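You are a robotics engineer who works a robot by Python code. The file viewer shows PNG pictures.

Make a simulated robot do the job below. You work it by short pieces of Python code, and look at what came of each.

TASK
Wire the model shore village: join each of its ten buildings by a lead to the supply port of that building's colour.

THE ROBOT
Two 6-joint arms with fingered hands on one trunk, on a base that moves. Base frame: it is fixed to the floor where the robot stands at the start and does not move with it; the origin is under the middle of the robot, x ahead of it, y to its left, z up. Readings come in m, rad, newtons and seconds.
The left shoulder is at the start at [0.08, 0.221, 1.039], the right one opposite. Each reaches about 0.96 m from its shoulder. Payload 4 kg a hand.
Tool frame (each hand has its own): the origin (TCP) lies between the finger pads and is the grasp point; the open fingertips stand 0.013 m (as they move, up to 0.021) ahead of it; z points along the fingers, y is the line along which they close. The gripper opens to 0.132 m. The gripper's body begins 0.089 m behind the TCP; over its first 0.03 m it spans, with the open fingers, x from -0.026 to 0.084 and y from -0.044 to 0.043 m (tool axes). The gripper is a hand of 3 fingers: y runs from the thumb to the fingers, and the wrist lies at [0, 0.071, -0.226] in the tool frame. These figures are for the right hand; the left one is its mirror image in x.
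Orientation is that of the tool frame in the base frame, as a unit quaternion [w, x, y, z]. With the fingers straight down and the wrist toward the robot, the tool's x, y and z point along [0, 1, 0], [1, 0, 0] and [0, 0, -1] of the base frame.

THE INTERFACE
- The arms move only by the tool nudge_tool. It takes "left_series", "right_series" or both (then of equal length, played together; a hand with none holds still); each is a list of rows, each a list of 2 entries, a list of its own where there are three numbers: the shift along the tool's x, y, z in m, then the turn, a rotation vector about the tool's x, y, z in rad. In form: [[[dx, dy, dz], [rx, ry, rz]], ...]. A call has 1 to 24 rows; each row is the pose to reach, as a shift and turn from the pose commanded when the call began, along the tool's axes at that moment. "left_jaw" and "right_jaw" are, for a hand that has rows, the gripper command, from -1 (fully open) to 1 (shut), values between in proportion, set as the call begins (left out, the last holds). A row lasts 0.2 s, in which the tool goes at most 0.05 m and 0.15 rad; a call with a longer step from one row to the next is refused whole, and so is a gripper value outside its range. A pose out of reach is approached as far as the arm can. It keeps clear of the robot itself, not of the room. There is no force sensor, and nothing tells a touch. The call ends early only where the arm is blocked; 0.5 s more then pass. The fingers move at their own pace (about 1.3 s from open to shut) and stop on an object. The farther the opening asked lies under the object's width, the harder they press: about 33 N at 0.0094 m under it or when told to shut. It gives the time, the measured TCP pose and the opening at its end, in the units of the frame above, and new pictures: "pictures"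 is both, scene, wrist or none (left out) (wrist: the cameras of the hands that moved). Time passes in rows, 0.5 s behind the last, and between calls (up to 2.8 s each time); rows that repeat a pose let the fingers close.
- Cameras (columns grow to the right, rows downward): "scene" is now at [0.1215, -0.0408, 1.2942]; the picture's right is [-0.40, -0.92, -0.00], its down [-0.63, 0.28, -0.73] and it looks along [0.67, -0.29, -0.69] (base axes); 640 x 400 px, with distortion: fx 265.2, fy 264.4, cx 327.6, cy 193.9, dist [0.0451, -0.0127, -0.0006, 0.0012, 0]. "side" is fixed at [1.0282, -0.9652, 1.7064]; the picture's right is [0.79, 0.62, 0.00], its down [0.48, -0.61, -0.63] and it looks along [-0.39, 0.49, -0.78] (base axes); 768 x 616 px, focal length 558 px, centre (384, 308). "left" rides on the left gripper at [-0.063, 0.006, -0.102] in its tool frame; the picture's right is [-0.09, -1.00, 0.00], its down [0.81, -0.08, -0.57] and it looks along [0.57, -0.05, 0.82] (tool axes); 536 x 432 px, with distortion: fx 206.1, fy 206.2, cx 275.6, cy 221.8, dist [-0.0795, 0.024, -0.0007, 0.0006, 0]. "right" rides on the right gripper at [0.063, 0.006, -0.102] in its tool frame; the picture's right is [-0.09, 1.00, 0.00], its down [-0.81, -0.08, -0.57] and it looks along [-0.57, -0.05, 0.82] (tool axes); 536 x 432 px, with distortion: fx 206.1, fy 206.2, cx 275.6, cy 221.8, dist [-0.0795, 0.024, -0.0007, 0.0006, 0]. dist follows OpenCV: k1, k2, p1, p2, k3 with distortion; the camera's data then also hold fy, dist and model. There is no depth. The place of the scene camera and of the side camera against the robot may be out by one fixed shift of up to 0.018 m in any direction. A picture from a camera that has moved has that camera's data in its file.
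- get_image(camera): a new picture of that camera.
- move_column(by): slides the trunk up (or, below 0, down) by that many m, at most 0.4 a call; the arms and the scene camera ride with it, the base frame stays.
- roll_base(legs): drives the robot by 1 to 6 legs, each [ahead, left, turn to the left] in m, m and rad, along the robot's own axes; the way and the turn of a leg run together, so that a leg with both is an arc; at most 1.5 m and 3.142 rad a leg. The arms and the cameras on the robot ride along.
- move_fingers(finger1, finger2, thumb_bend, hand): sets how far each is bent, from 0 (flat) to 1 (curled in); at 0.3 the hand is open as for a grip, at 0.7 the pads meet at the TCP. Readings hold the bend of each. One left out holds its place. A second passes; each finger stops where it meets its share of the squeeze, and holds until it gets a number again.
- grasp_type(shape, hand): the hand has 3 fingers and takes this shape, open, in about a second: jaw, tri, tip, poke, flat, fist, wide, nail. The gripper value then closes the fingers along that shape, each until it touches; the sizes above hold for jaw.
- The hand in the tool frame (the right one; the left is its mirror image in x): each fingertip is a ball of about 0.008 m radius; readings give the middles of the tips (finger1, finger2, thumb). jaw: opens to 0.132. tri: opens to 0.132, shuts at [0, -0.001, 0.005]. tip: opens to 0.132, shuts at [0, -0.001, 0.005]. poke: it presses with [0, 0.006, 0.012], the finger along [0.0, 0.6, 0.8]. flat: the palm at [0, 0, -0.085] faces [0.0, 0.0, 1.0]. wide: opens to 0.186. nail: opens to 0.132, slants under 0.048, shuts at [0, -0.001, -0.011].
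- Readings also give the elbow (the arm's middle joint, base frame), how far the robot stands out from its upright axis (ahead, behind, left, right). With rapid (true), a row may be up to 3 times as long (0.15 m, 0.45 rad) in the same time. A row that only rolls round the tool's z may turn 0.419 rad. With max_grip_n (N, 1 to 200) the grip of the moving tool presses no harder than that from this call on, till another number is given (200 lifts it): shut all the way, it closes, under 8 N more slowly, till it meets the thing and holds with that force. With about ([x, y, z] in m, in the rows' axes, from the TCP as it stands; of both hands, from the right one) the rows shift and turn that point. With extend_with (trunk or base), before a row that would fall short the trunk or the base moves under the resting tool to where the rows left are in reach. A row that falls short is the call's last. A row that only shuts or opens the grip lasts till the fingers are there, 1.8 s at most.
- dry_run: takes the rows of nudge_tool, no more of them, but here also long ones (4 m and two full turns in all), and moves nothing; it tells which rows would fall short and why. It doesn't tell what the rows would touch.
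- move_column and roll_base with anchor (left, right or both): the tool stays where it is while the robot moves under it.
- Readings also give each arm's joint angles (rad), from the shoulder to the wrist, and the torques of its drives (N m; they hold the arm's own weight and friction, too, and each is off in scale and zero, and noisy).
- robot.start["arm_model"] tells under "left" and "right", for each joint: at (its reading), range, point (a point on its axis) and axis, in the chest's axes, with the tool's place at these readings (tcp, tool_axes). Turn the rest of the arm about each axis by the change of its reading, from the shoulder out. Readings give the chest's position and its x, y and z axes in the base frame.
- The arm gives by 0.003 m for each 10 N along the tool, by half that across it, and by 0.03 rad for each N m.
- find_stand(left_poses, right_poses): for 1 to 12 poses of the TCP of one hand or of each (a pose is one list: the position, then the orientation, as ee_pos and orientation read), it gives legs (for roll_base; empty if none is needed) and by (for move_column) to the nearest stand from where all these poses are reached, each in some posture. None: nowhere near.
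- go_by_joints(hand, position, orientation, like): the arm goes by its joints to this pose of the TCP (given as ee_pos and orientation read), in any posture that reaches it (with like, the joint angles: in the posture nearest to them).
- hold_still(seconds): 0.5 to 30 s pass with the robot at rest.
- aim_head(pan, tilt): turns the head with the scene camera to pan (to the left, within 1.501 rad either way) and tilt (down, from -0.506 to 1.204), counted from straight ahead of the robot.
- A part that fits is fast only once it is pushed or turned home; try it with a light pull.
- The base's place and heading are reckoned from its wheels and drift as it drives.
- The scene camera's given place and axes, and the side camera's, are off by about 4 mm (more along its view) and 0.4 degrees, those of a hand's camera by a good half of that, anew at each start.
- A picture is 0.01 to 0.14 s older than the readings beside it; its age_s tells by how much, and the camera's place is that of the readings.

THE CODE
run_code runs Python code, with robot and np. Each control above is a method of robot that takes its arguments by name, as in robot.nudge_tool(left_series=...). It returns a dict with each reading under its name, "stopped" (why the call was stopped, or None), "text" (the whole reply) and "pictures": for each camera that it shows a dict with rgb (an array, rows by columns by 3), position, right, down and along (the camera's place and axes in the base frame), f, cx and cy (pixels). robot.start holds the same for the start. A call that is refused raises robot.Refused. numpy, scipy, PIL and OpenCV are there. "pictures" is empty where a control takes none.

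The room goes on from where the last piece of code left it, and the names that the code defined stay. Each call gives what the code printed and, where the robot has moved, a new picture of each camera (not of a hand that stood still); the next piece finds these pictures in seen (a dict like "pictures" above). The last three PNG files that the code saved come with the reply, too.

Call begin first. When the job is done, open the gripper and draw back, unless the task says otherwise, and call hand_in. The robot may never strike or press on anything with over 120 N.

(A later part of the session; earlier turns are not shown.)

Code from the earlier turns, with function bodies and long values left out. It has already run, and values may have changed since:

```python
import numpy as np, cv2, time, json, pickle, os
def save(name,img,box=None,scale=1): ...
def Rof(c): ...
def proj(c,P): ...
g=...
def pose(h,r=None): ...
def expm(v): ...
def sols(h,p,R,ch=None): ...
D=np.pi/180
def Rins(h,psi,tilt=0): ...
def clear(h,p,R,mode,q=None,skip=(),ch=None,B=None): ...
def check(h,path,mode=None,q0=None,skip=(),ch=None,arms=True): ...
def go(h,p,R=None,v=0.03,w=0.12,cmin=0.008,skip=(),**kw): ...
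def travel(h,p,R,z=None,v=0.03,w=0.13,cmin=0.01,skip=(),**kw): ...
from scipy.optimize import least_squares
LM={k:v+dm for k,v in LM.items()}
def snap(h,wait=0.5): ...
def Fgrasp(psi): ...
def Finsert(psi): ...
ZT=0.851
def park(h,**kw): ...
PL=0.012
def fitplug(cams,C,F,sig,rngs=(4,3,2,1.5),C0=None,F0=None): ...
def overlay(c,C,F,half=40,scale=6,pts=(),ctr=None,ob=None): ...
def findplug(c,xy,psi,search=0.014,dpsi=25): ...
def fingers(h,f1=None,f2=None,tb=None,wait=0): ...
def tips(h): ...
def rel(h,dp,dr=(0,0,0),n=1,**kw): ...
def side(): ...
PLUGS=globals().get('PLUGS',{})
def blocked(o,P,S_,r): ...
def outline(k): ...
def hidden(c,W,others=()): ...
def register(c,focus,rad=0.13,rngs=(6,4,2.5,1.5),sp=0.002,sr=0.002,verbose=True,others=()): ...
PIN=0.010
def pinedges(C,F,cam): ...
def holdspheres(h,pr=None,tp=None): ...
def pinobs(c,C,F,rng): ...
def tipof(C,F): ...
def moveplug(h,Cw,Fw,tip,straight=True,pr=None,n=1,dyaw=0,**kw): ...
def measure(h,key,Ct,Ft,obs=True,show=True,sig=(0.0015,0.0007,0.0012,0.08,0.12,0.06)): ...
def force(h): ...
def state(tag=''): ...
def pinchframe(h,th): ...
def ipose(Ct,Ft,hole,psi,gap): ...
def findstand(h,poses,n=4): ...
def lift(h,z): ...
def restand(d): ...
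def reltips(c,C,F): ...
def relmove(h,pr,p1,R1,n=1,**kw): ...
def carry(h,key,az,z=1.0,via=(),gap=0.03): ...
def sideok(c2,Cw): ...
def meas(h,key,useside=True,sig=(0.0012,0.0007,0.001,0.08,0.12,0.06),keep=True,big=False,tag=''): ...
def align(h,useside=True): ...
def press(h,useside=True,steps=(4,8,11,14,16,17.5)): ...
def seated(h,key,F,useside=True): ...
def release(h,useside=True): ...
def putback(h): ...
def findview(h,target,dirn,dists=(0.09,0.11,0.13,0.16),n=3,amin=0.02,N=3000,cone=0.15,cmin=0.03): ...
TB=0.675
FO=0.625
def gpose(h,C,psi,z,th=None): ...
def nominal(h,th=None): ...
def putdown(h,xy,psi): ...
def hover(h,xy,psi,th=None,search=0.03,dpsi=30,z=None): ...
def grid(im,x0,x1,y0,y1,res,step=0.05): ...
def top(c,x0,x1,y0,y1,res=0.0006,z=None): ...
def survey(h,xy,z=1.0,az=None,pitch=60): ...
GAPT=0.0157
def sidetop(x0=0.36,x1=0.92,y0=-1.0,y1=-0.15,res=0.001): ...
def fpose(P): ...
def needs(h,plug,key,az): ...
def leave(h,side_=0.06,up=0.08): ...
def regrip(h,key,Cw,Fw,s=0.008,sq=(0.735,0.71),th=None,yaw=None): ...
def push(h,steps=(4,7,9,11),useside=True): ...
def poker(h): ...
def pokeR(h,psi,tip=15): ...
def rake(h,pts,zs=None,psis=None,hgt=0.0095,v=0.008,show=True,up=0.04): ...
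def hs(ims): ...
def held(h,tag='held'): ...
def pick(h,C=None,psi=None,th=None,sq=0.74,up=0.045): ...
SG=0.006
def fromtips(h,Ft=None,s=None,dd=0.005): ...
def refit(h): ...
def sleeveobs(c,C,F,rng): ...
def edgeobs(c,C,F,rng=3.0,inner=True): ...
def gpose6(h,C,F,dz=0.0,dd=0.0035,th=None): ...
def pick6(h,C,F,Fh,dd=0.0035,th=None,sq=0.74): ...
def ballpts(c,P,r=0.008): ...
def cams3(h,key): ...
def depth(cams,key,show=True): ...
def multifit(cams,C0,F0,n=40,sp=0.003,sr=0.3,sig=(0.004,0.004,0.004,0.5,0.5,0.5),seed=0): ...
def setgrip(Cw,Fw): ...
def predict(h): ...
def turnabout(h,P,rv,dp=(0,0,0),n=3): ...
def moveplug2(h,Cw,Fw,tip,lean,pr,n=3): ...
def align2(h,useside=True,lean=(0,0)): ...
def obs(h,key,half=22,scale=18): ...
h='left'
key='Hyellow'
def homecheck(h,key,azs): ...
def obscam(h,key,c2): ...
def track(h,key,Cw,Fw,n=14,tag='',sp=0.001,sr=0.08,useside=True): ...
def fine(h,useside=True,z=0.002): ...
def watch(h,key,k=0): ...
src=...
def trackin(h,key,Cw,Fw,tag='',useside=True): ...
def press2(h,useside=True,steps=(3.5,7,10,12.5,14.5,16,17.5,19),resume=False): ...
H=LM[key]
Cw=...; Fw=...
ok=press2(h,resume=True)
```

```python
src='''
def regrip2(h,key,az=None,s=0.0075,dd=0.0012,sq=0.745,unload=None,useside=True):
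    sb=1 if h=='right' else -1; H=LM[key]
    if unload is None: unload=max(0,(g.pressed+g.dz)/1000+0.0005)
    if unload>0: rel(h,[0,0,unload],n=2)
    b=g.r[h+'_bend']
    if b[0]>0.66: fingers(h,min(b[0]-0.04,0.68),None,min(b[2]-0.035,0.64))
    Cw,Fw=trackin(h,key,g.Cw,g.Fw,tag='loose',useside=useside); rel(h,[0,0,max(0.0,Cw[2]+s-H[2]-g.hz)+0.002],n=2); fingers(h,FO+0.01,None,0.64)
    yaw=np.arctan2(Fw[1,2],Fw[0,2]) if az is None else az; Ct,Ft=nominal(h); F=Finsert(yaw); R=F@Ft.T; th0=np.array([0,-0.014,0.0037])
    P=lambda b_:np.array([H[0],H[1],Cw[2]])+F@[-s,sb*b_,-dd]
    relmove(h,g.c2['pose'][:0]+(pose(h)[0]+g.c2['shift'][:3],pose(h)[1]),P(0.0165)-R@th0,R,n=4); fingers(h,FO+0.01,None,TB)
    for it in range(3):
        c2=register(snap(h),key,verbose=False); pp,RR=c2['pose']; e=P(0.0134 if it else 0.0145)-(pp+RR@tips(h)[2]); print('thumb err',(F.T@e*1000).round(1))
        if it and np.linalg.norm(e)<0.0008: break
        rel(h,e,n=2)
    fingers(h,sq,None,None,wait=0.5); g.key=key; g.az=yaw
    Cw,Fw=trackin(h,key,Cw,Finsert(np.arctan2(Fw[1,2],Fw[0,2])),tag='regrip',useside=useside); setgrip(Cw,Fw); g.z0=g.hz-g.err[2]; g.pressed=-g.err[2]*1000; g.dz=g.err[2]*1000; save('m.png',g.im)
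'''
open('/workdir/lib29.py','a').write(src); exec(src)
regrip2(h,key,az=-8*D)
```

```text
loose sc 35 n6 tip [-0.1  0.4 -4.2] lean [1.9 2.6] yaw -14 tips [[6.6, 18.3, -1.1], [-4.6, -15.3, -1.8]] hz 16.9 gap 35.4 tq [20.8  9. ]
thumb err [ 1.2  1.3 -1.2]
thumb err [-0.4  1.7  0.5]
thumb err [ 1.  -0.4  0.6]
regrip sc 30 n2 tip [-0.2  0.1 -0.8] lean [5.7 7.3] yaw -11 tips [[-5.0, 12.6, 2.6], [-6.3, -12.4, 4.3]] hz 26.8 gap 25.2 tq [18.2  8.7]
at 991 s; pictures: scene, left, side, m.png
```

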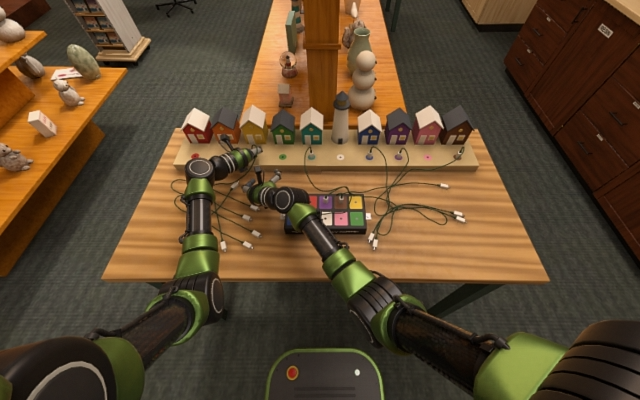

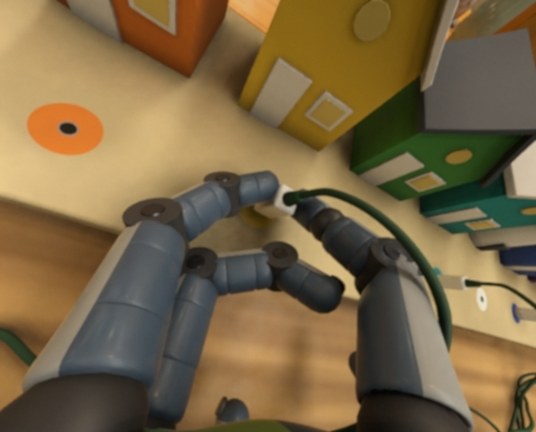

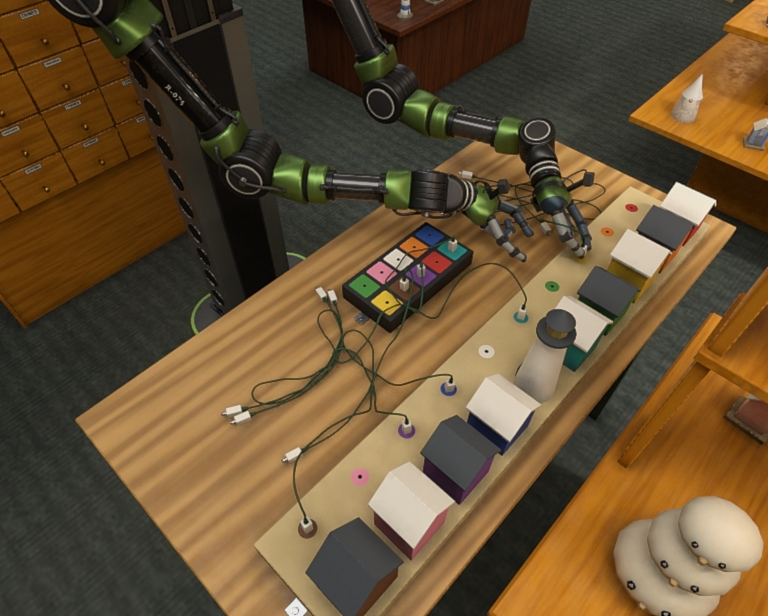

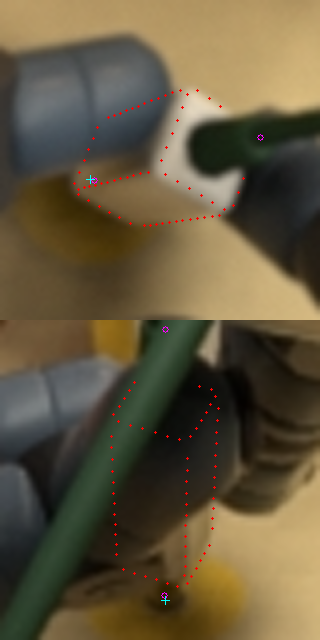

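```python
g.useobs=False; Cw,Fw=track(h,key,g.Cw,g.Fw,n=30,sp=0.0015,sr=0.12); ims=[g.im]
Cw,Fw=trackin(h,key,Cw,Fw); ims.append(g.im)
co=snap('right',wait=0); ims.append(overlay(co,LM[key]+[0,0,0.012],None,32,10,pts=[LM[key]]))
save('m.png',np.hstack(ims))
```

```text
sc 29 [26, 12] n3 tip [ 0.   0.4 -1.9] lean [5.1 8.7] tips [[-6.1, 12.8, 2.4], [-8.6, -10.8, 4.0]] hz 27.4 gap 23.8 tq [18.6  8.8]
 sc 29 n6 tip [ 0.   0.1 -2.1] lean [5.4 8.9] yaw -10 tips [[-6.0, 12.3, 3.2], [-8.7, -11.4, 3.8]] hz 27.1 gap 23.9 tq [18.9  9.5]
at 992 s; pictures: scene, side, m.png
```

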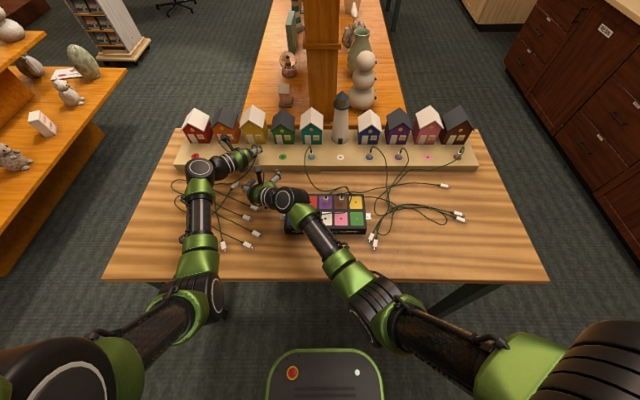

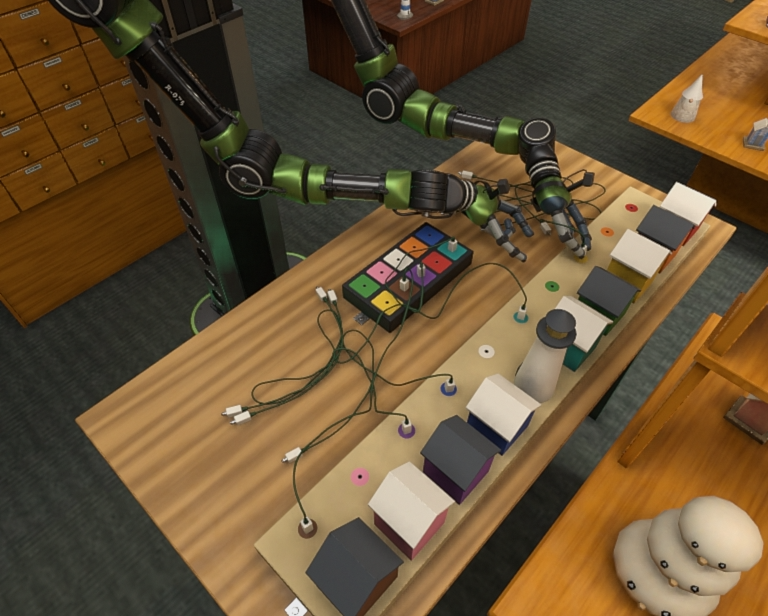

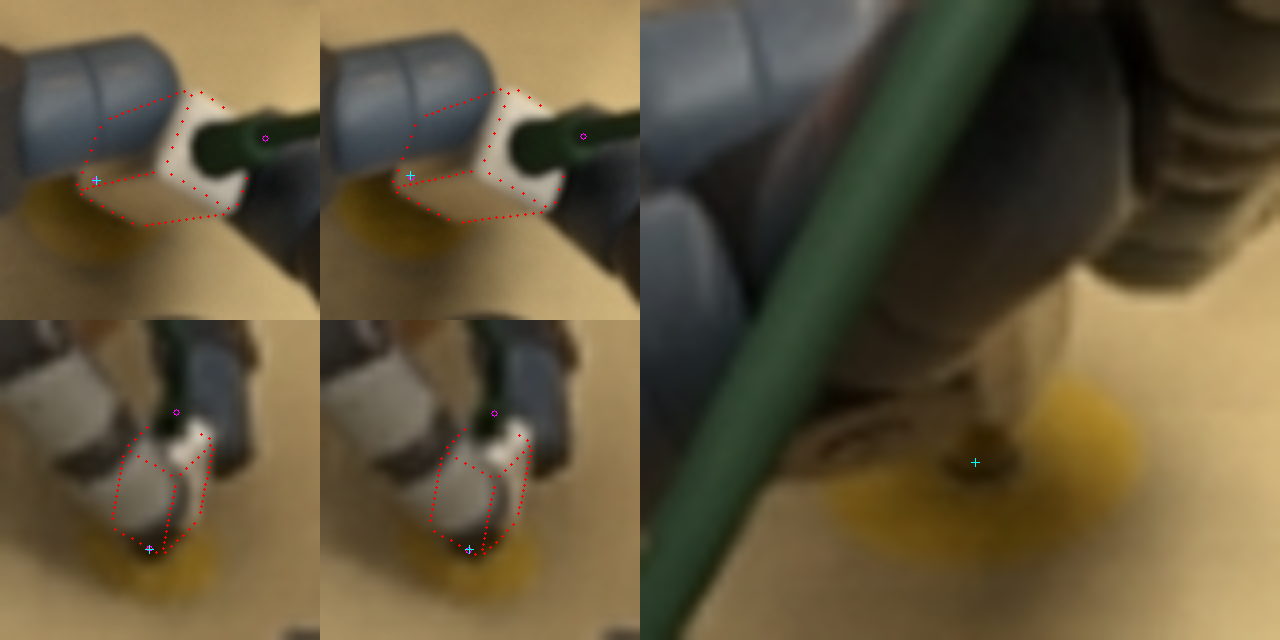

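```python
setgrip(Cw,Fw); homecheck(h,key,(-10,))
H=LM[key]; moveplug2(h,Cw,Fw,H+[0,0,-0.0022],(0,1.5),g.c2['pose'],n=4)
Cw,Fw=trackin(h,key,*predict(h)); setgrip(Cw,Fw); save('m.png',g.im)
p,R=pose(h); print(clear(h,p-[0,0,0.007],R,'pinch'))
```

```text
-10 [0.93] (0.003169053898189675, 'base', 2) (0.02311186818135934, 'houses', 0)
 sc 22 n5 tip [ 0.  -0.  -3.1] lean [1.6 1. ] yaw -10 tips [[-6.6, 12.3, 3.0], [-9.1, -11.5, 3.9]] hz 26.8 gap 23.9 tq [18.4  8.4]
(0.002583829070076935, 'base', 2)
at 995 s; pictures: scene, left, side, m.png
```

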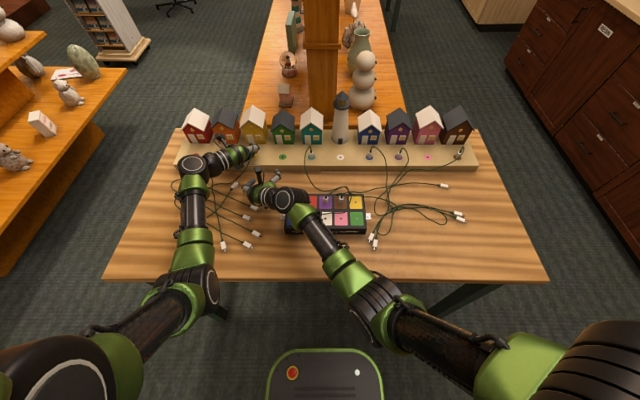

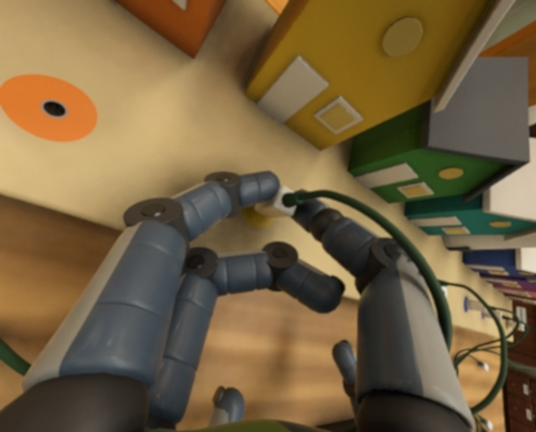

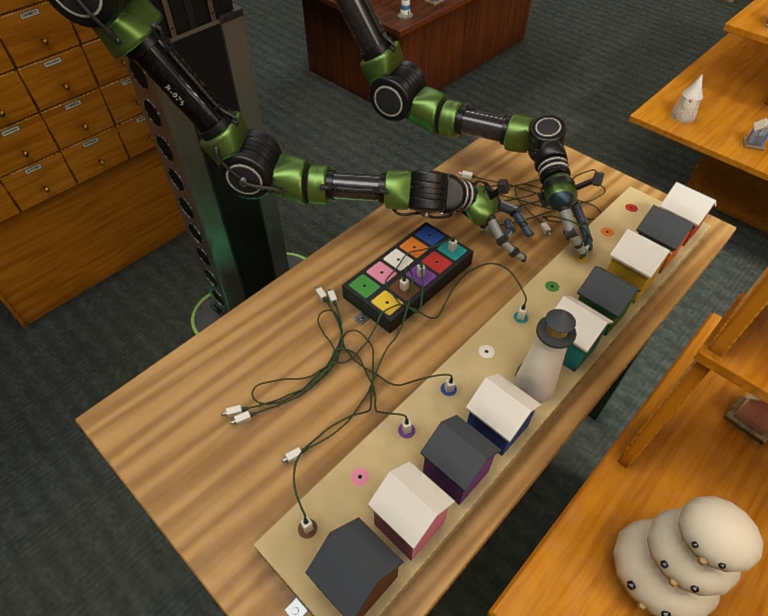

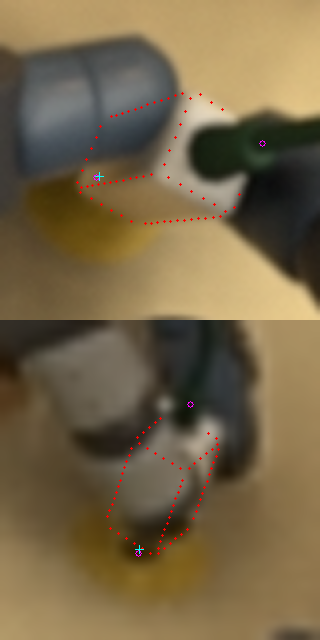

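```python
g.z0=g.hz-g.err[2]; g.pressed=5; ok=press2(h,resume=True,steps=(9,12,14.5,16.5,18,19.5,21)); print(ok)
```

```text
9.0 sc 21 n6 tip [ 0.1 -0.1 -5.2] lean [0.6 2.3] yaw -8 tips [[-5.1, 12.6, 3.3], [-7.1, -12.5, 3.4]] hz 22.9 gap 25.2 tq [17.3  6.9]
12.0 sc 20 n6 tip [ 0. -0. -6.] lean [0.7 2.8] yaw -7 tips [[-5.6, 12.3, 3.3], [-6.3, -11.3, 3.2]] hz 22.0 gap 23.6 tq [14.8  5.6]
14.5 sc 20 n6 tip [ 0.   0.  -6.3] lean [1.3 1.8] yaw -6 tips [[-5.4, 12.2, 3.6], [-5.7, -11.4, 3.1]] hz 21.3 gap 23.6 tq [14.4  5. ]
16.5 sc 21 n6 tip [ 0.1  0.1 -6.9] lean [0.9 1.7] yaw -5 tips [[-4.9, 12.0, 3.8], [-5.2, -11.6, 3.0]] hz 20.2 gap 23.6 tq [12.4  4. ]
18.0 sc 22 n6 tip [-0.2  0.  -8.9] lean [-1.6  3.2] yaw -5 tips [[-3.8, 11.7, 3.3], [-5.2, -12.2, 3.0]] hz 17.4 gap 23.9 tq [14.3  4.7]
True
at 1001 s; pictures: scene, left, side, m.png
```

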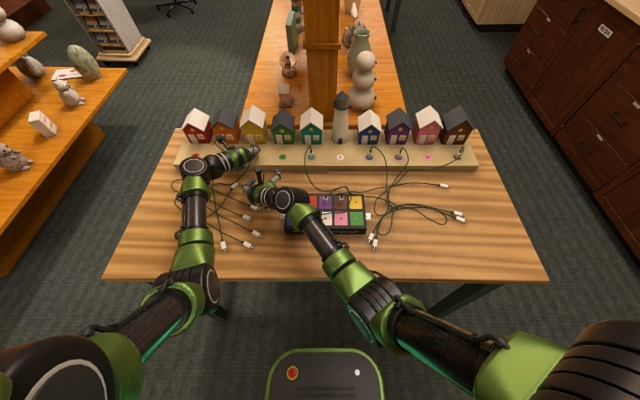

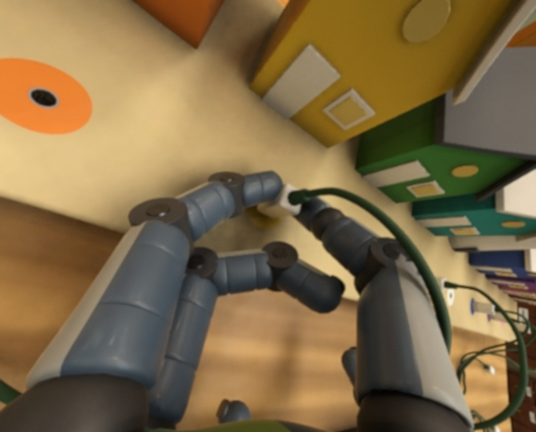

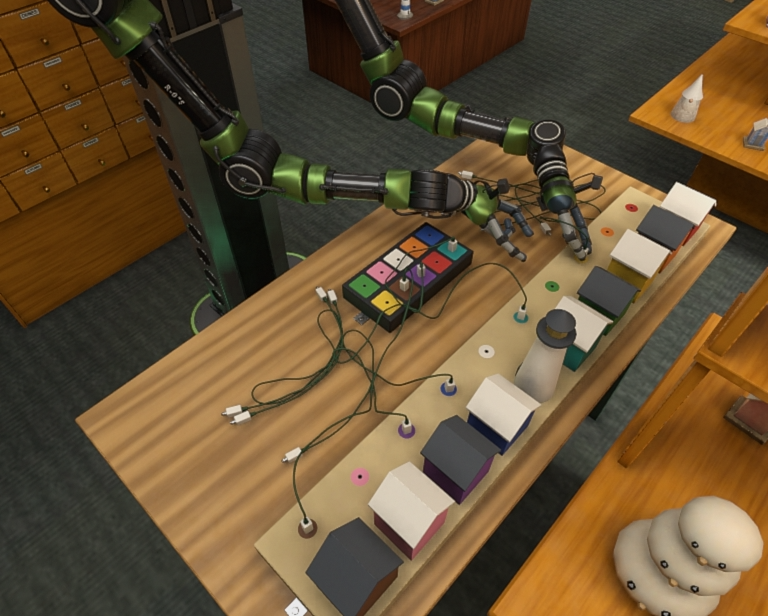

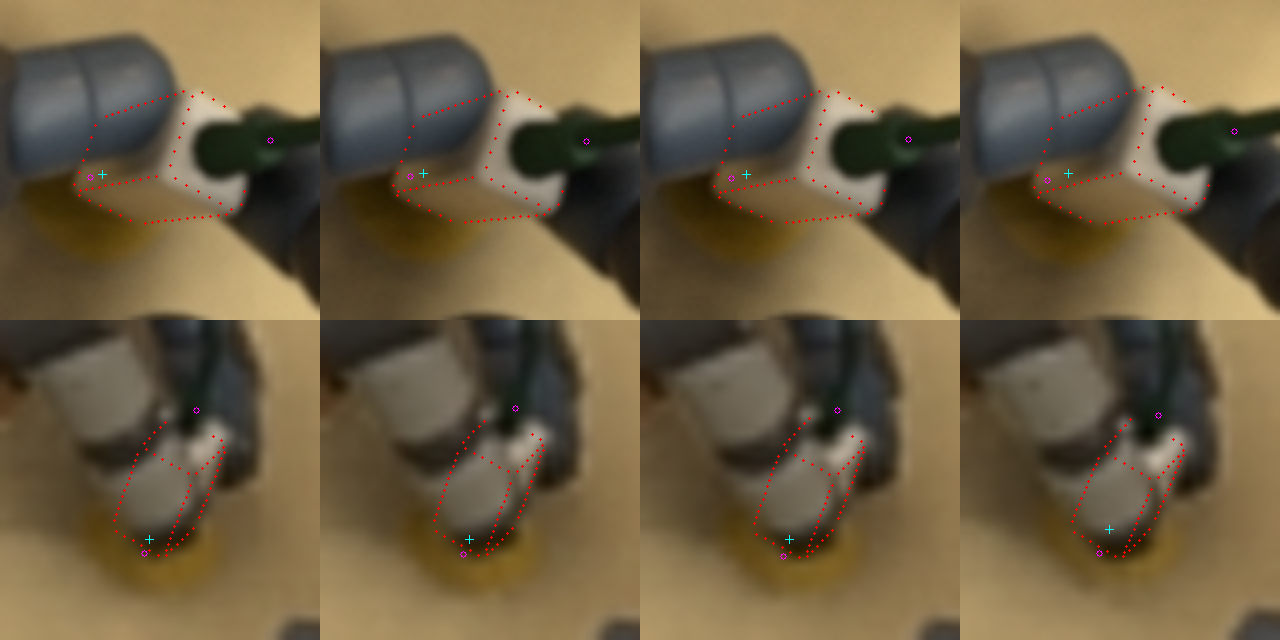

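```python
g.az=-8*D; release(h); leave(h)
co=snap('right'); depth([co],key); save('v1.png',g.dim)
```

```text
seated Hyellow tip [ 0.   0.5 -7.4] lean [2.8 1.7] rms 1.14 reg 72
Hyellow sc 37.0 depth [-8.4, -8.4, -8.4, -8.4, -8.4] sd 0.30 yaw -10 lean [ 1.8 -0.4] dist [0.21] reg [99]
at 1010 s; pictures: scene, left, side, s.png, v1.png
```

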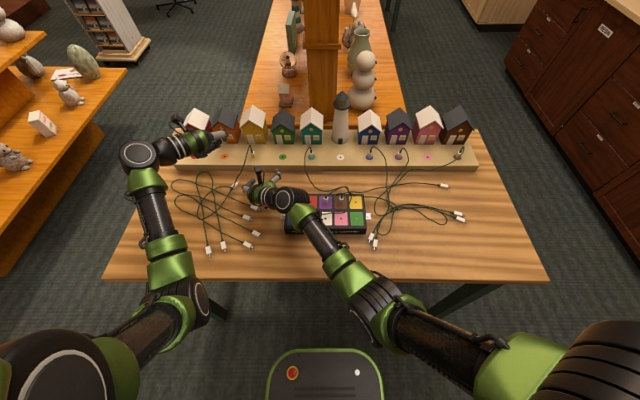

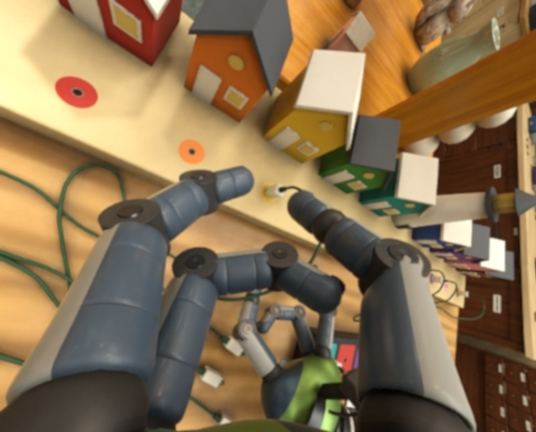

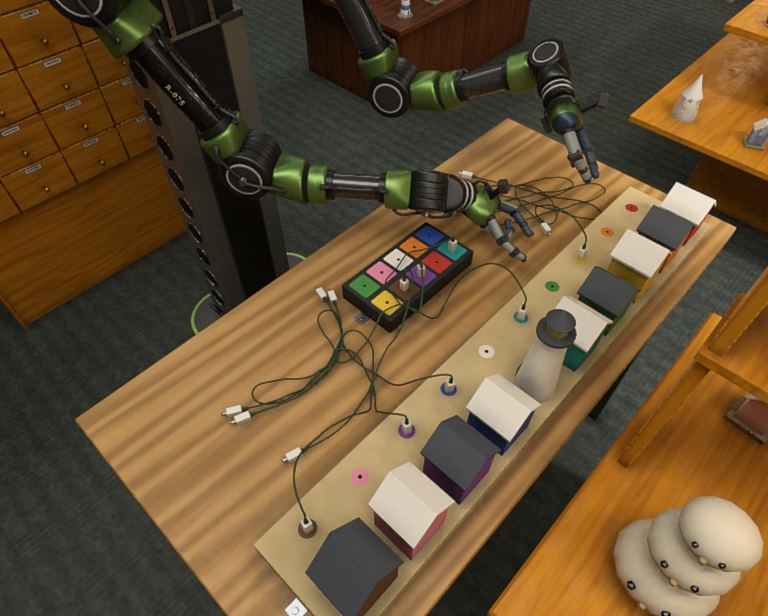

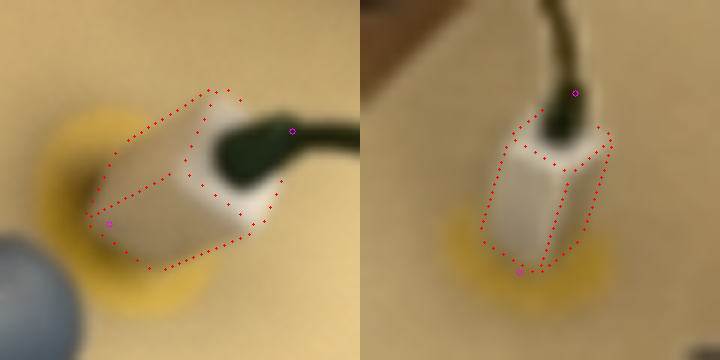

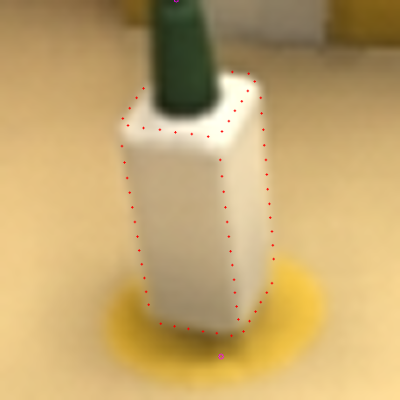

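```python
src='''
def tablefit(c,C,psi,sp=0.002):
    res=[]
    for dx,dy in ((0,0),(1,0),(-1,0),(0,1),(0,-1),(1,1),(1,-1),(-1,1),(-1,-1)):
        C1,F1,info=fitplug([c],C+np.array([dx,dy,0])*sp,Fgrasp(psi),[0.002,0.002,0.0004,0.01,0.01,0.04],rngs=(3,2,1.5)); o=info['ob'][0]
        e=((proj(c,o['P']@F1.T+C1)-o['uv'])*o['n']).sum(1); res.append(((o['w']*np.exp(-e*e/0.5)).sum(),C1,F1))
    res.sort(key=lambda r:-r[0]); k=[r for r in res if r[0]>res[0][0]-1.0]
    return np.mean([r[1] for r in k],0),res[0][2],res[0][0]
def pick(h,C=None,psi=None,th=None,sq=0.74,up=0.045,cmin=0.002):
    C=g.pk['C'] if C is None else C; psi=g.pk['psi'] if psi is None else psi; th=th or g.pk['th']; sb=1 if h=='right' else -1
    go(h,*gpose(h,C,psi,0.027,th),v=0.015,cmin=cmin); c=snap(h)
    C1,psi1,F,info=findplug(c,C,psi,0.004,6); psi=psi+0.5*((psi1-psi+np.pi)%(2*np.pi)-np.pi); C=0.3*C+0.7*C1; ims=[overlay(c,C1,F,40,5)]
    p,R=gpose(h,C,psi,0.0108,th); cl=clear(h,p,R,'pinch',skip=('table',))
    if cl[0]<cmin: raise RuntimeError('grasp too close: %s'%(cl,))
    relmove(h,c['pose'],p,R,n=3)
    for it in range(4):
        c=snap(h); C1,F1,sc=tablefit(c,C,psi); t=reltips(c,C1,F1)
        ea=t[1,0]+SG; eb=t[1,1]-sb*GAPT; ez=-t[1,2]-0.0044
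        print('tips',(t*1000).round(1).tolist(),'sc %.0f'%sc,'err',round(ea*1000,1),round(eb*1000,1),round(ez*1000,1),g.r[h+'_bend'])
        if abs(ea)<0.002 and abs(eb)<0.0015 and ez<0.0007: break
        if it<3: rel(h,-0.7*ea*F1[:,0]-0.7*eb*F1[:,1]-np.array([0,0,max(0,min(ez,0.0012))]),n=2)
    ims.append(overlay(c,C1,F1,40,5))
    if ez>0.0025: save('p.png',hs(ims)); raise RuntimeError('tips stay too high')
    fingers(h,sq,None,None,wait=0.5); print('bend',g.r[h+'_bend']); rel(h,[0,0,up],n=5); g.h=h
    ims.append(cv2.resize(refit(h),(400,400))); tp=tips(h); g.gap=1000*np.linalg.norm(tp[0]-tp[2]); print('gap %.1f'%g.gap,tp[[0,2]].tolist()); save('p.png',hs(ims))
def homecheck(h,key,azs):
    for az in azs:
        p,R=ipose(g.Ct,g.Ft,LM[key],az*D,-0.0092); print(az,[round(m,2) for m,q in sols(h,p,R) if q[5]<0],clear(h,p,R,'pinch',skip=(key,)),clear(h,p,R,'pinch',skip=('supply','base',key)))
'''
open('/workdir/lib30.py','w').write(src); exec(src)
g.useobs=False
park('left')
go('right',pose('right')[0]+[-0.04,-0.02,0.09],v=0.02)
c1=survey('right',(0.64,-0.06),1.0,pitch=58)
save('v1.png',top(c1,0.48,0.9,-0.22,0.25,0.0004))
C,psi,F,info=findplug(c1,*PLUGS['G2'],0.02,25); PLUGS['G2']=(C,psi); print(C,psi/D,info['score'])
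```

```text
[ 0.762  -0.0528  0.857 ] -34.13837491556933 149.39547729492188
at 1016 s; pictures: scene, right, left, side, v1.png
```

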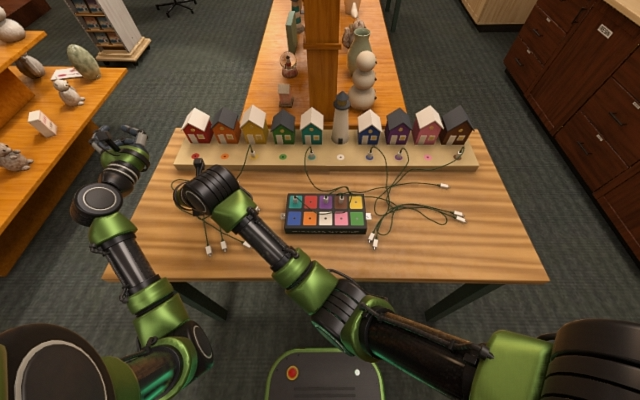

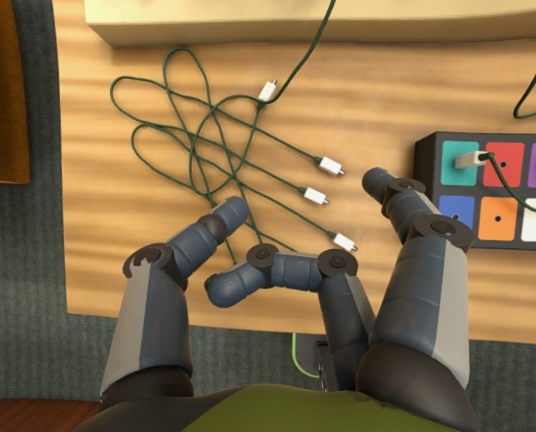

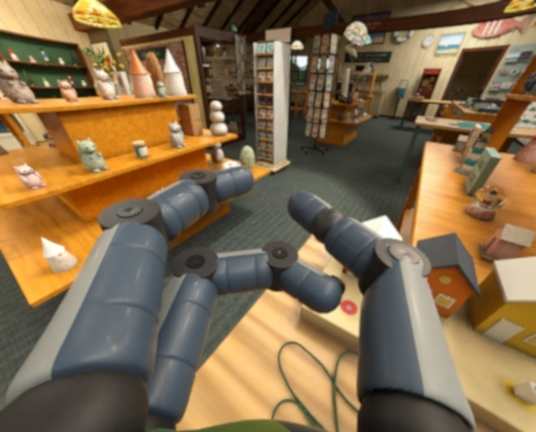

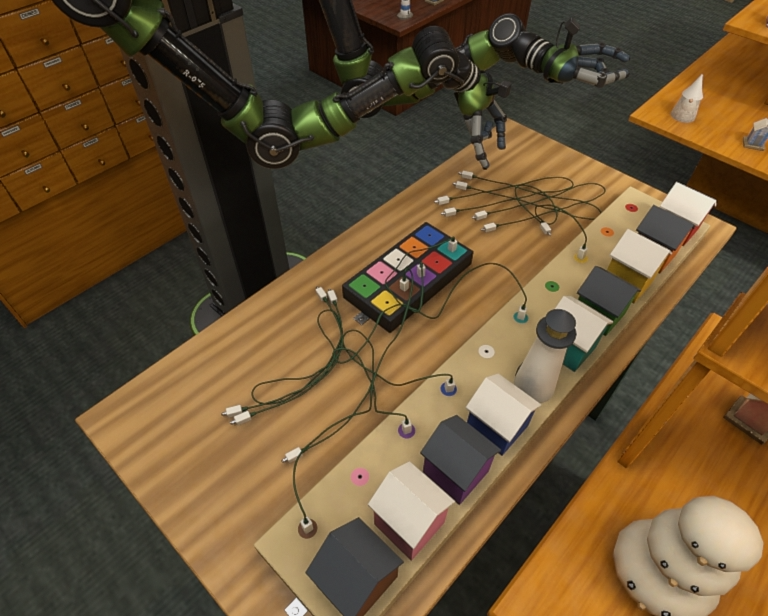

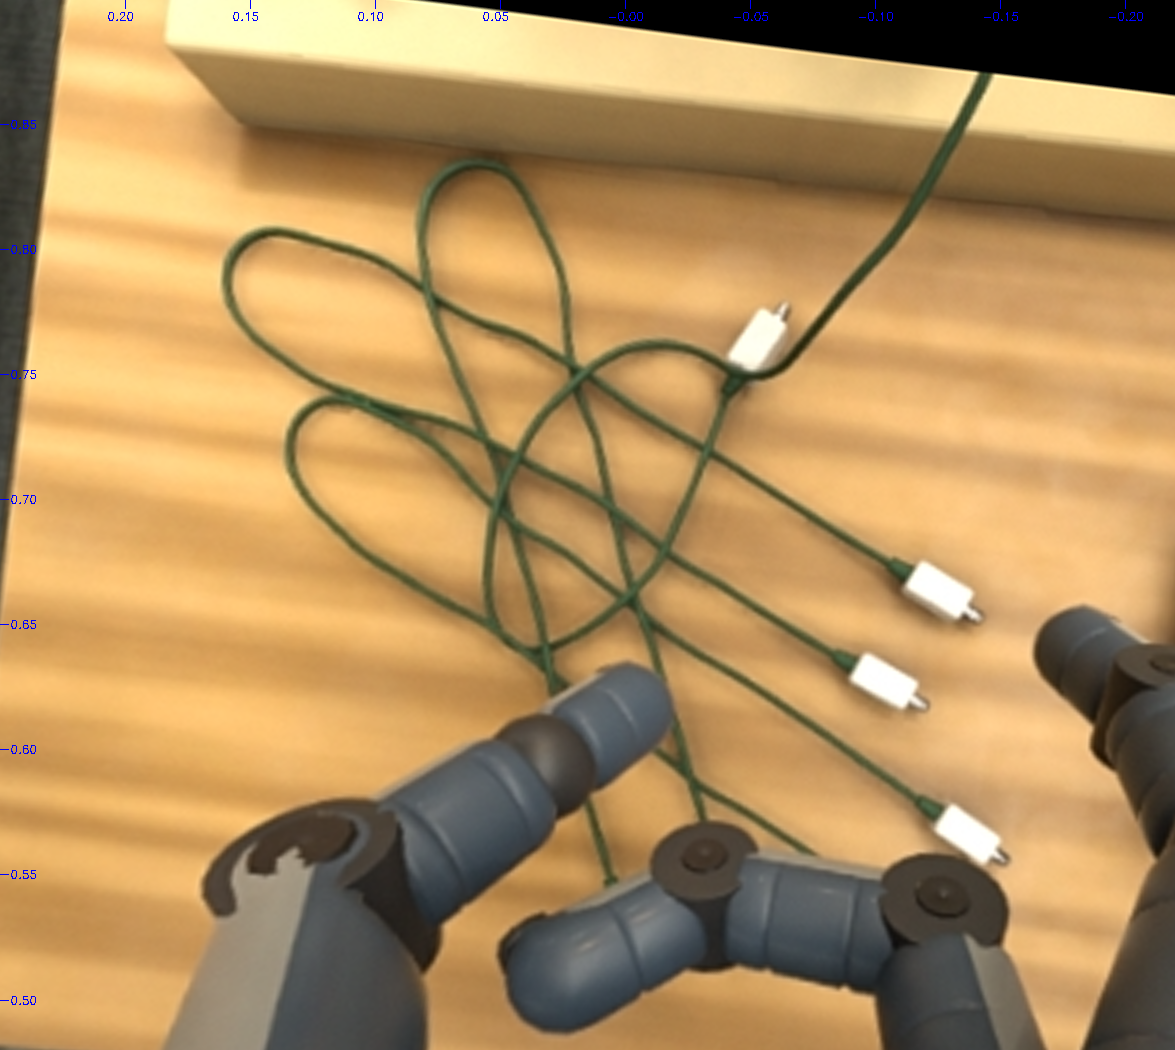

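```python
R=Rins('right',10*D,25*D); travel('right',[0.70,-0.075,0.915],R,cmin=0.02); c3=snap('right')
C,psi=PLUGS['G2']
save('v1.png',hs([overlay(c3,C,Fgrasp(psi),110,4),overlay(side(),C,Fgrasp(psi),44,10)]))
```

```text
at 1018 s; pictures: scene, right, side, v1.png
```

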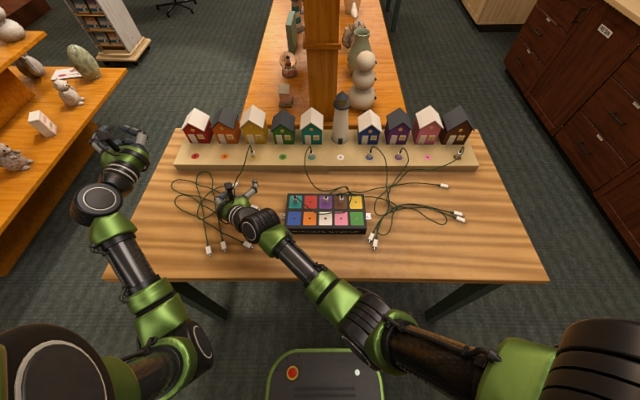

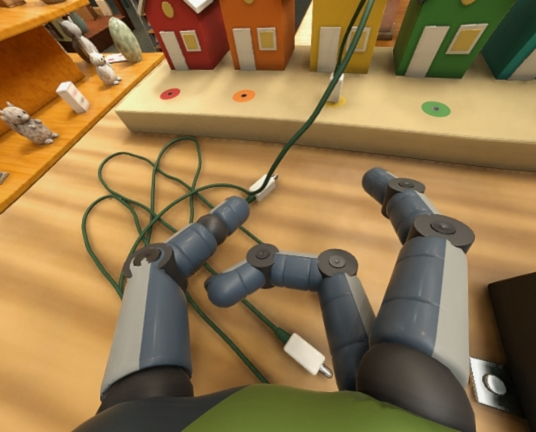

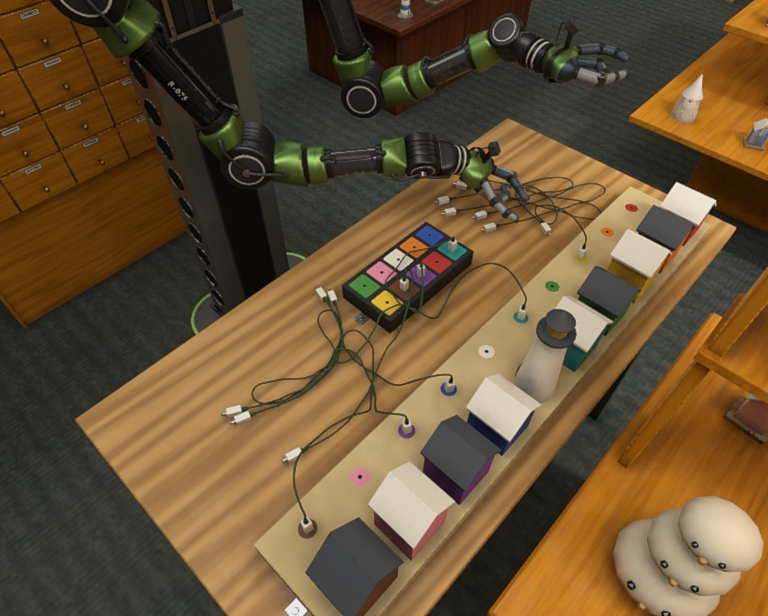

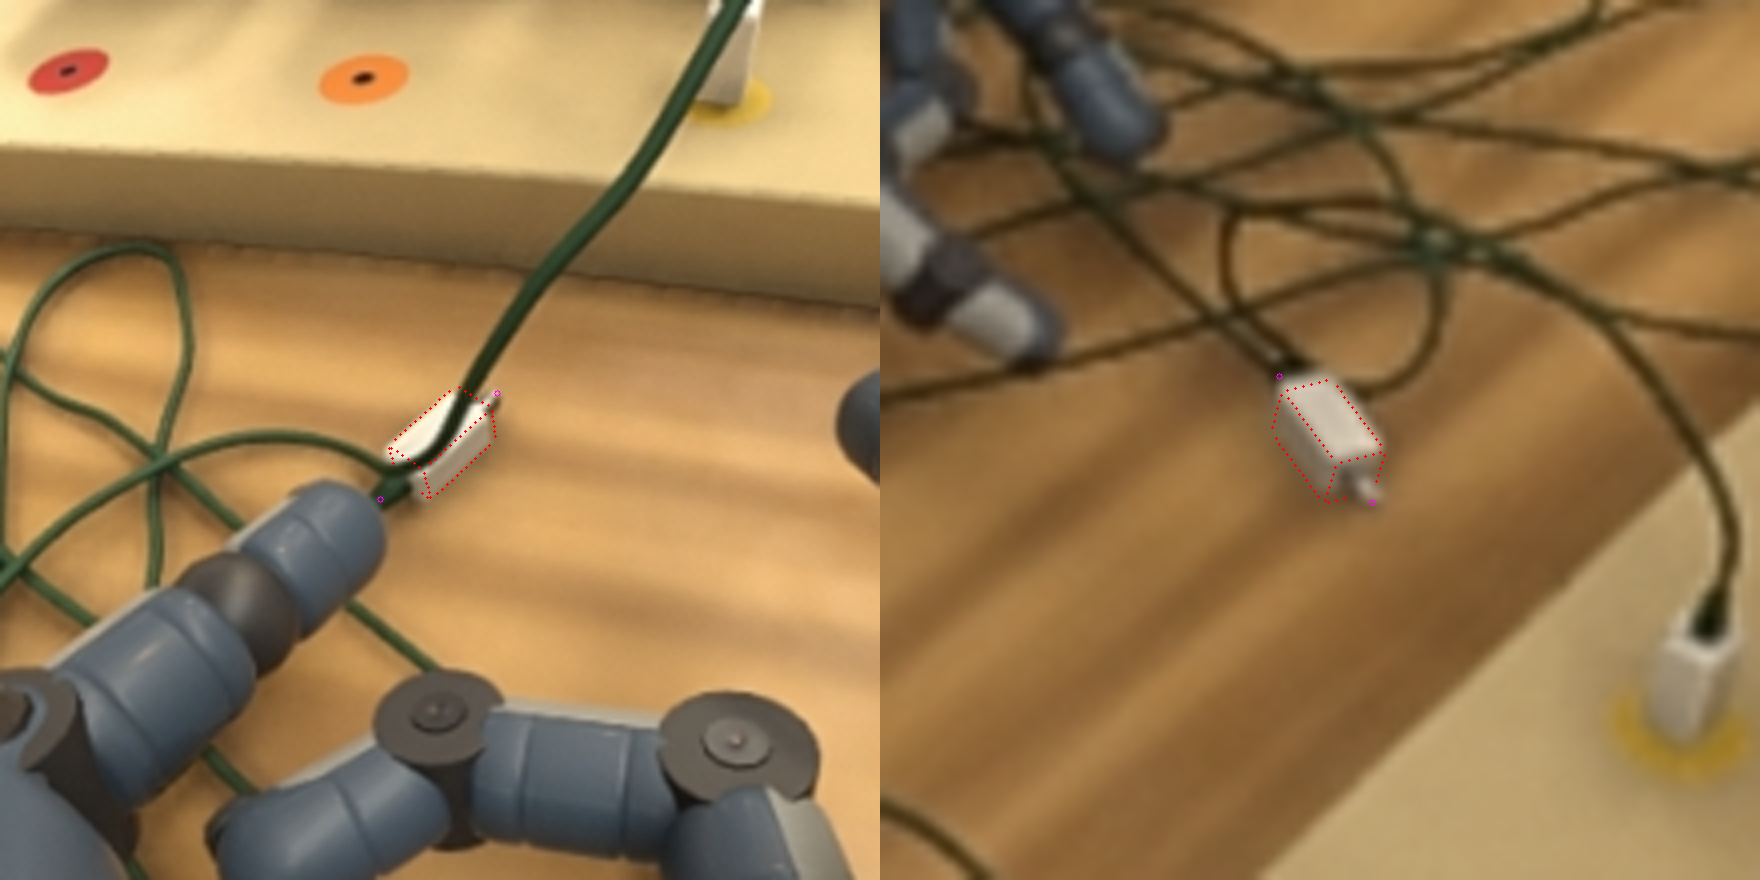

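```python
s=side(); u0=np.round(proj(s,C)).astype(int)
def ray_(c,uv):
    def f(x): return proj(c,c['position']+Rof(c)@np.array([x[0],x[1],1.]))-uv
    x=least_squares(f,[(uv[0]-c['cx'])/c['f'],(uv[1]-c['cy'])/c['f']]).x; d=Rof(c)@np.array([x[0],x[1],1.]); return d/np.linalg.norm(d)
def onpoly(ca,uv,cb,poly,zs=np.arange(0.851,1.05,0.0005)):
    d=ray_(ca,np.array(uv,float)); P=ca['position']+np.outer((zs-ca['position'][2])/d[2],d); q=proj(cb,P); poly=np.array(poly,float)
    Q=np.vstack([np.linspace(a,b,40) for a,b in zip(poly[:-1],poly[1:])]); dd=np.linalg.norm(q[:,None]-Q[None],axis=2).min(1); i=dd.argmin(); return P[i].round(3),round(dd[i],1)
poly=[(250,192),(259,190),(268,176),(282,152),(308,122),(330,88),(350,50),(372,0)]
for p in [(1280,355),(1228,290),(1230,220),(1300,205),(1400,205),(1480,240),(1550,280),(1680,420)]:
    uv=u0-44+(np.array([p[0]-880,p[1]])+0.5)/10-0.5; print(p,onpoly(s,uv,c3,poly))
```

```text
(1280, 355) (array([ 0.748, -0.057,  0.877]), 0.1)
(1228, 290) (array([ 0.733, -0.059,  0.889]), 0.1)
(1230, 220) (array([ 0.735, -0.077,  0.922]), 0.3)
(1300, 205) (array([ 0.758, -0.107,  0.959]), 0.4)
(1400, 205) (array([ 0.781, -0.12 ,  0.98 ]), 0.6)
(1480, 240) (array([ 0.798, -0.12 ,  0.98 ]), 7.5)
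(1550, 280) (array([ 0.813, -0.12 ,  0.978]), 12.1)
(1680, 420) (array([ 0.848, -0.13 ,  0.969]), 4.2)
at 1018 s; pictures: none, as the robot has not moved
```

```python
h='right'; go(h,pose(h)[0]+[-0.04,-0.02,0.06],v=0.02); poker(h)
for psi in range(-180,180,30):
    R=pokeR(h,psi*D); t=tips(h)@R.T; print(psi,((t[2]-t[0])*1000).round(0),end='; ')
```

```text
-180 [-12.  83.  22.]; -150 [-52.  66.  22.]; -120 [-78.  31.  22.]; -90 [-83. -12.  22.]; -60 [-66. -52.  22.]; -30 [-31. -78.  22.]; 0 [ 12. -83.  22.]; 30 [ 52. -66.  22.]; 60 [ 78. -31.  22.]; 90 [83. 12. 22.]; 120 [66. 52. 22.]; 150 [31. 78. 22.];
at 1021 s; pictures: scene, right, side
```

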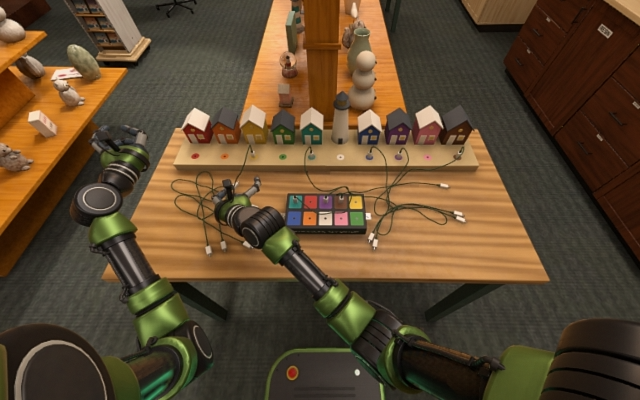

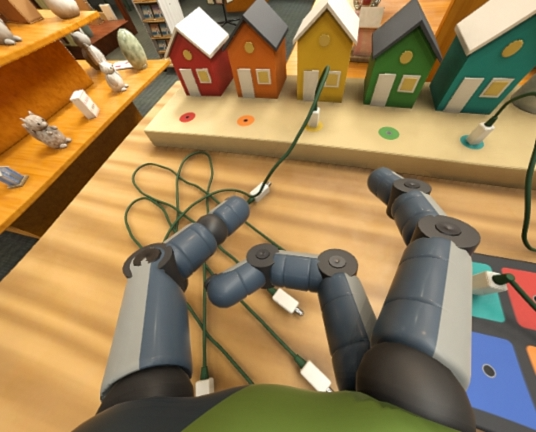

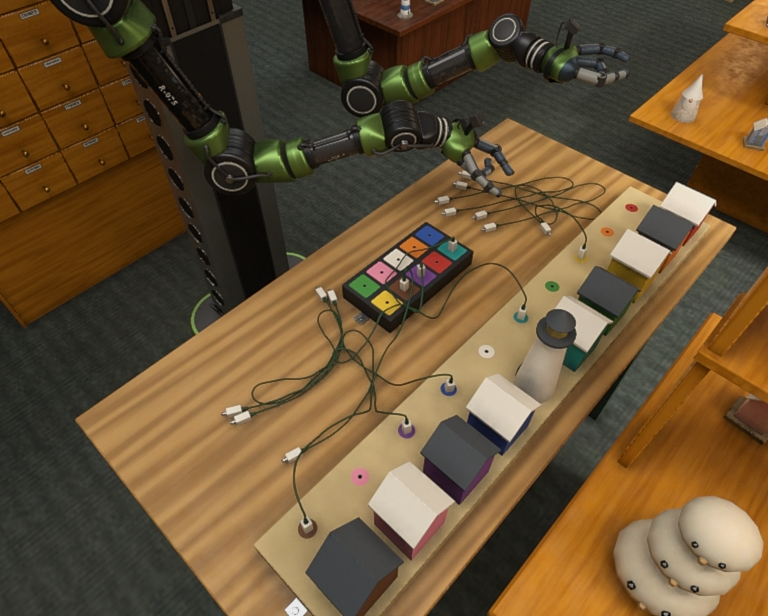

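```python
rake(h,[(0.703,-0.082),(0.745,-0.050),(0.797,0.0)],psis=(-60,-40,-20,0),hgt=0.026,up=0.05)
go(h,pose(h)[0]+[-0.06,-0.0,0.05],v=0.02)
c1=survey('right',(0.64,-0.06),1.0,pitch=58)
save('v1.png',top(c1,0.55,0.9,-0.2,0.2,0.0004))
```

```text
Traceback (most recent call last):
  File "code164", line 1, in <module>
    rake(h,[(0.703,-0.082),(0.745,-0.050),(0.797,0.0)],psis=(-60,-40,-20,0),hgt=0.026,up=0.05)
    ~~~~^^^^^^^^^^^^^^^^^^^^^^^^^^^^^^^^^^^^^^^^^^^^^^^^^^^^^^^^^^^^^^^^^^^^^^^^^^^^^^^^^^^^^^
TypeError: 'NoneType' object is not subscriptable
at 1021 s; pictures: none, as the robot has not moved
```

```python
f1=tips(h)[0]; P=[np.array([x,y,ZT+0.026]) for x,y in [(0.703,-0.082),(0.745,-0.050),(0.797,0.0)]]
for psi in range(-180,180,20):
    R=pokeR(h,psi*D); so=[(m,q) for m,q in sols(h,P[0]-R@f1,R) if q[5]<0]
    if not so: print(psi,'-'); continue
    k=check(h,[(p-R@f1,R) for p in P],q0=so[0][1],skip=('table',)); print(psi,round(so[0][0],2),k['m'],k['c'],k['a'])
```

```text
-180 -
-160 -
-140 -
-120 -
-100 -
-80 -
-60 -
-40 -
-20 -
0 -
20 -
40 -
60 -
80 -
100 -
120 0.18 -9 (0.0592775168614253, 'base', 16) 0.10739598813707216
140 0.33 -9 (0.08203582247601218, 'base', 16) 0.11344949629114606
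160 0.34 -9 (0.10512776706741814, 'base', 0) 0.11300003348245155
at 1021 s; pictures: none, as the robot has not moved
```

```python
park('right'); h='left'; poker(h); f1=tips(h)[0]
for psi in range(-180,180,20):
    R=pokeR(h,psi*D); so=[(m,q) for m,q in sols(h,P[0]-R@f1,R) if q[5]<0]; t=tips(h)@R.T
    if not so: print(psi,'-'); continue
    k=check(h,[(p-R@f1,R) for p in P],q0=so[0][1],skip=('table',)); print(psi,round(so[0][0],2),k['m'],k['c'],k['a'],((t[2]-t[0])*1000).round(0))
```

```text
-180 0.18 0.176 (0.0263, 'base', 0) 0.341 [-11. -82.  23.]
-160 0.44 0.44 (0.0107, 'base', 0) 0.339 [ 18. -81.  23.]
-140 0.69 0.69 (-0.0018, 'base', 0) 0.338 [ 45. -70.  23.]
-120 0.46 0.46 (-0.0043, 'base', 0) 0.336 [ 66. -51.  23.]
-100 0.06 0.055 (-0.0043, 'base', 0) 0.335 [ 79. -25.  23.]
-80 0.11 -0.042 (-0.0043, 'base', 0) 0.333 [83.  4. 23.]
-60 0.51 0.447 (-0.0041, 'base', 0) 0.332 [77. 32. 23.]
-40 0.69 0.691 (0.0047, 'base', 14) 0.332 [61. 56. 23.]
-20 0.45 0.453 (0.0078, 'base', 14) 0.331 [38. 74. 23.]
0 0.2 0.203 (0.03, 'base', 14) 0.332 [11. 82. 23.]
20 -0.04 -0.045 (0.0392, 'base', 11) 0.333 [-18.  81.  23.]
40 -0.28 -9 (0.08442488034383366, 'houses', 27) 0.33452545058420424 [-45.  70.  23.]
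60 -0.48 -9 (0.07758184122728515, 'houses', 27) 0.33660570534714285 [-66.  51.  23.]
80 -0.62 -9 (0.07648201588063996, 'houses', 27) 0.338714408386366 [-79.  25.  23.]
100 -0.64 -9 (0.08113357858316761, 'houses', 27) 0.3405014230860603 [-83.  -4.  23.]
120 -0.53 -9 (0.08503793687375648, 'base', 4) 0.34169539185682635 [-77. -32.  23.]
140 -0.33 -9 (0.07941409402492033, 'supply', 17) 0.3421479449765094 [-61. -56.  23.]
160 -0.08 -0.084 (0.0379, 'base', 3) 0.342 [-38. -74.  23.]
at 1031 s; pictures: scene, right, left, side
```

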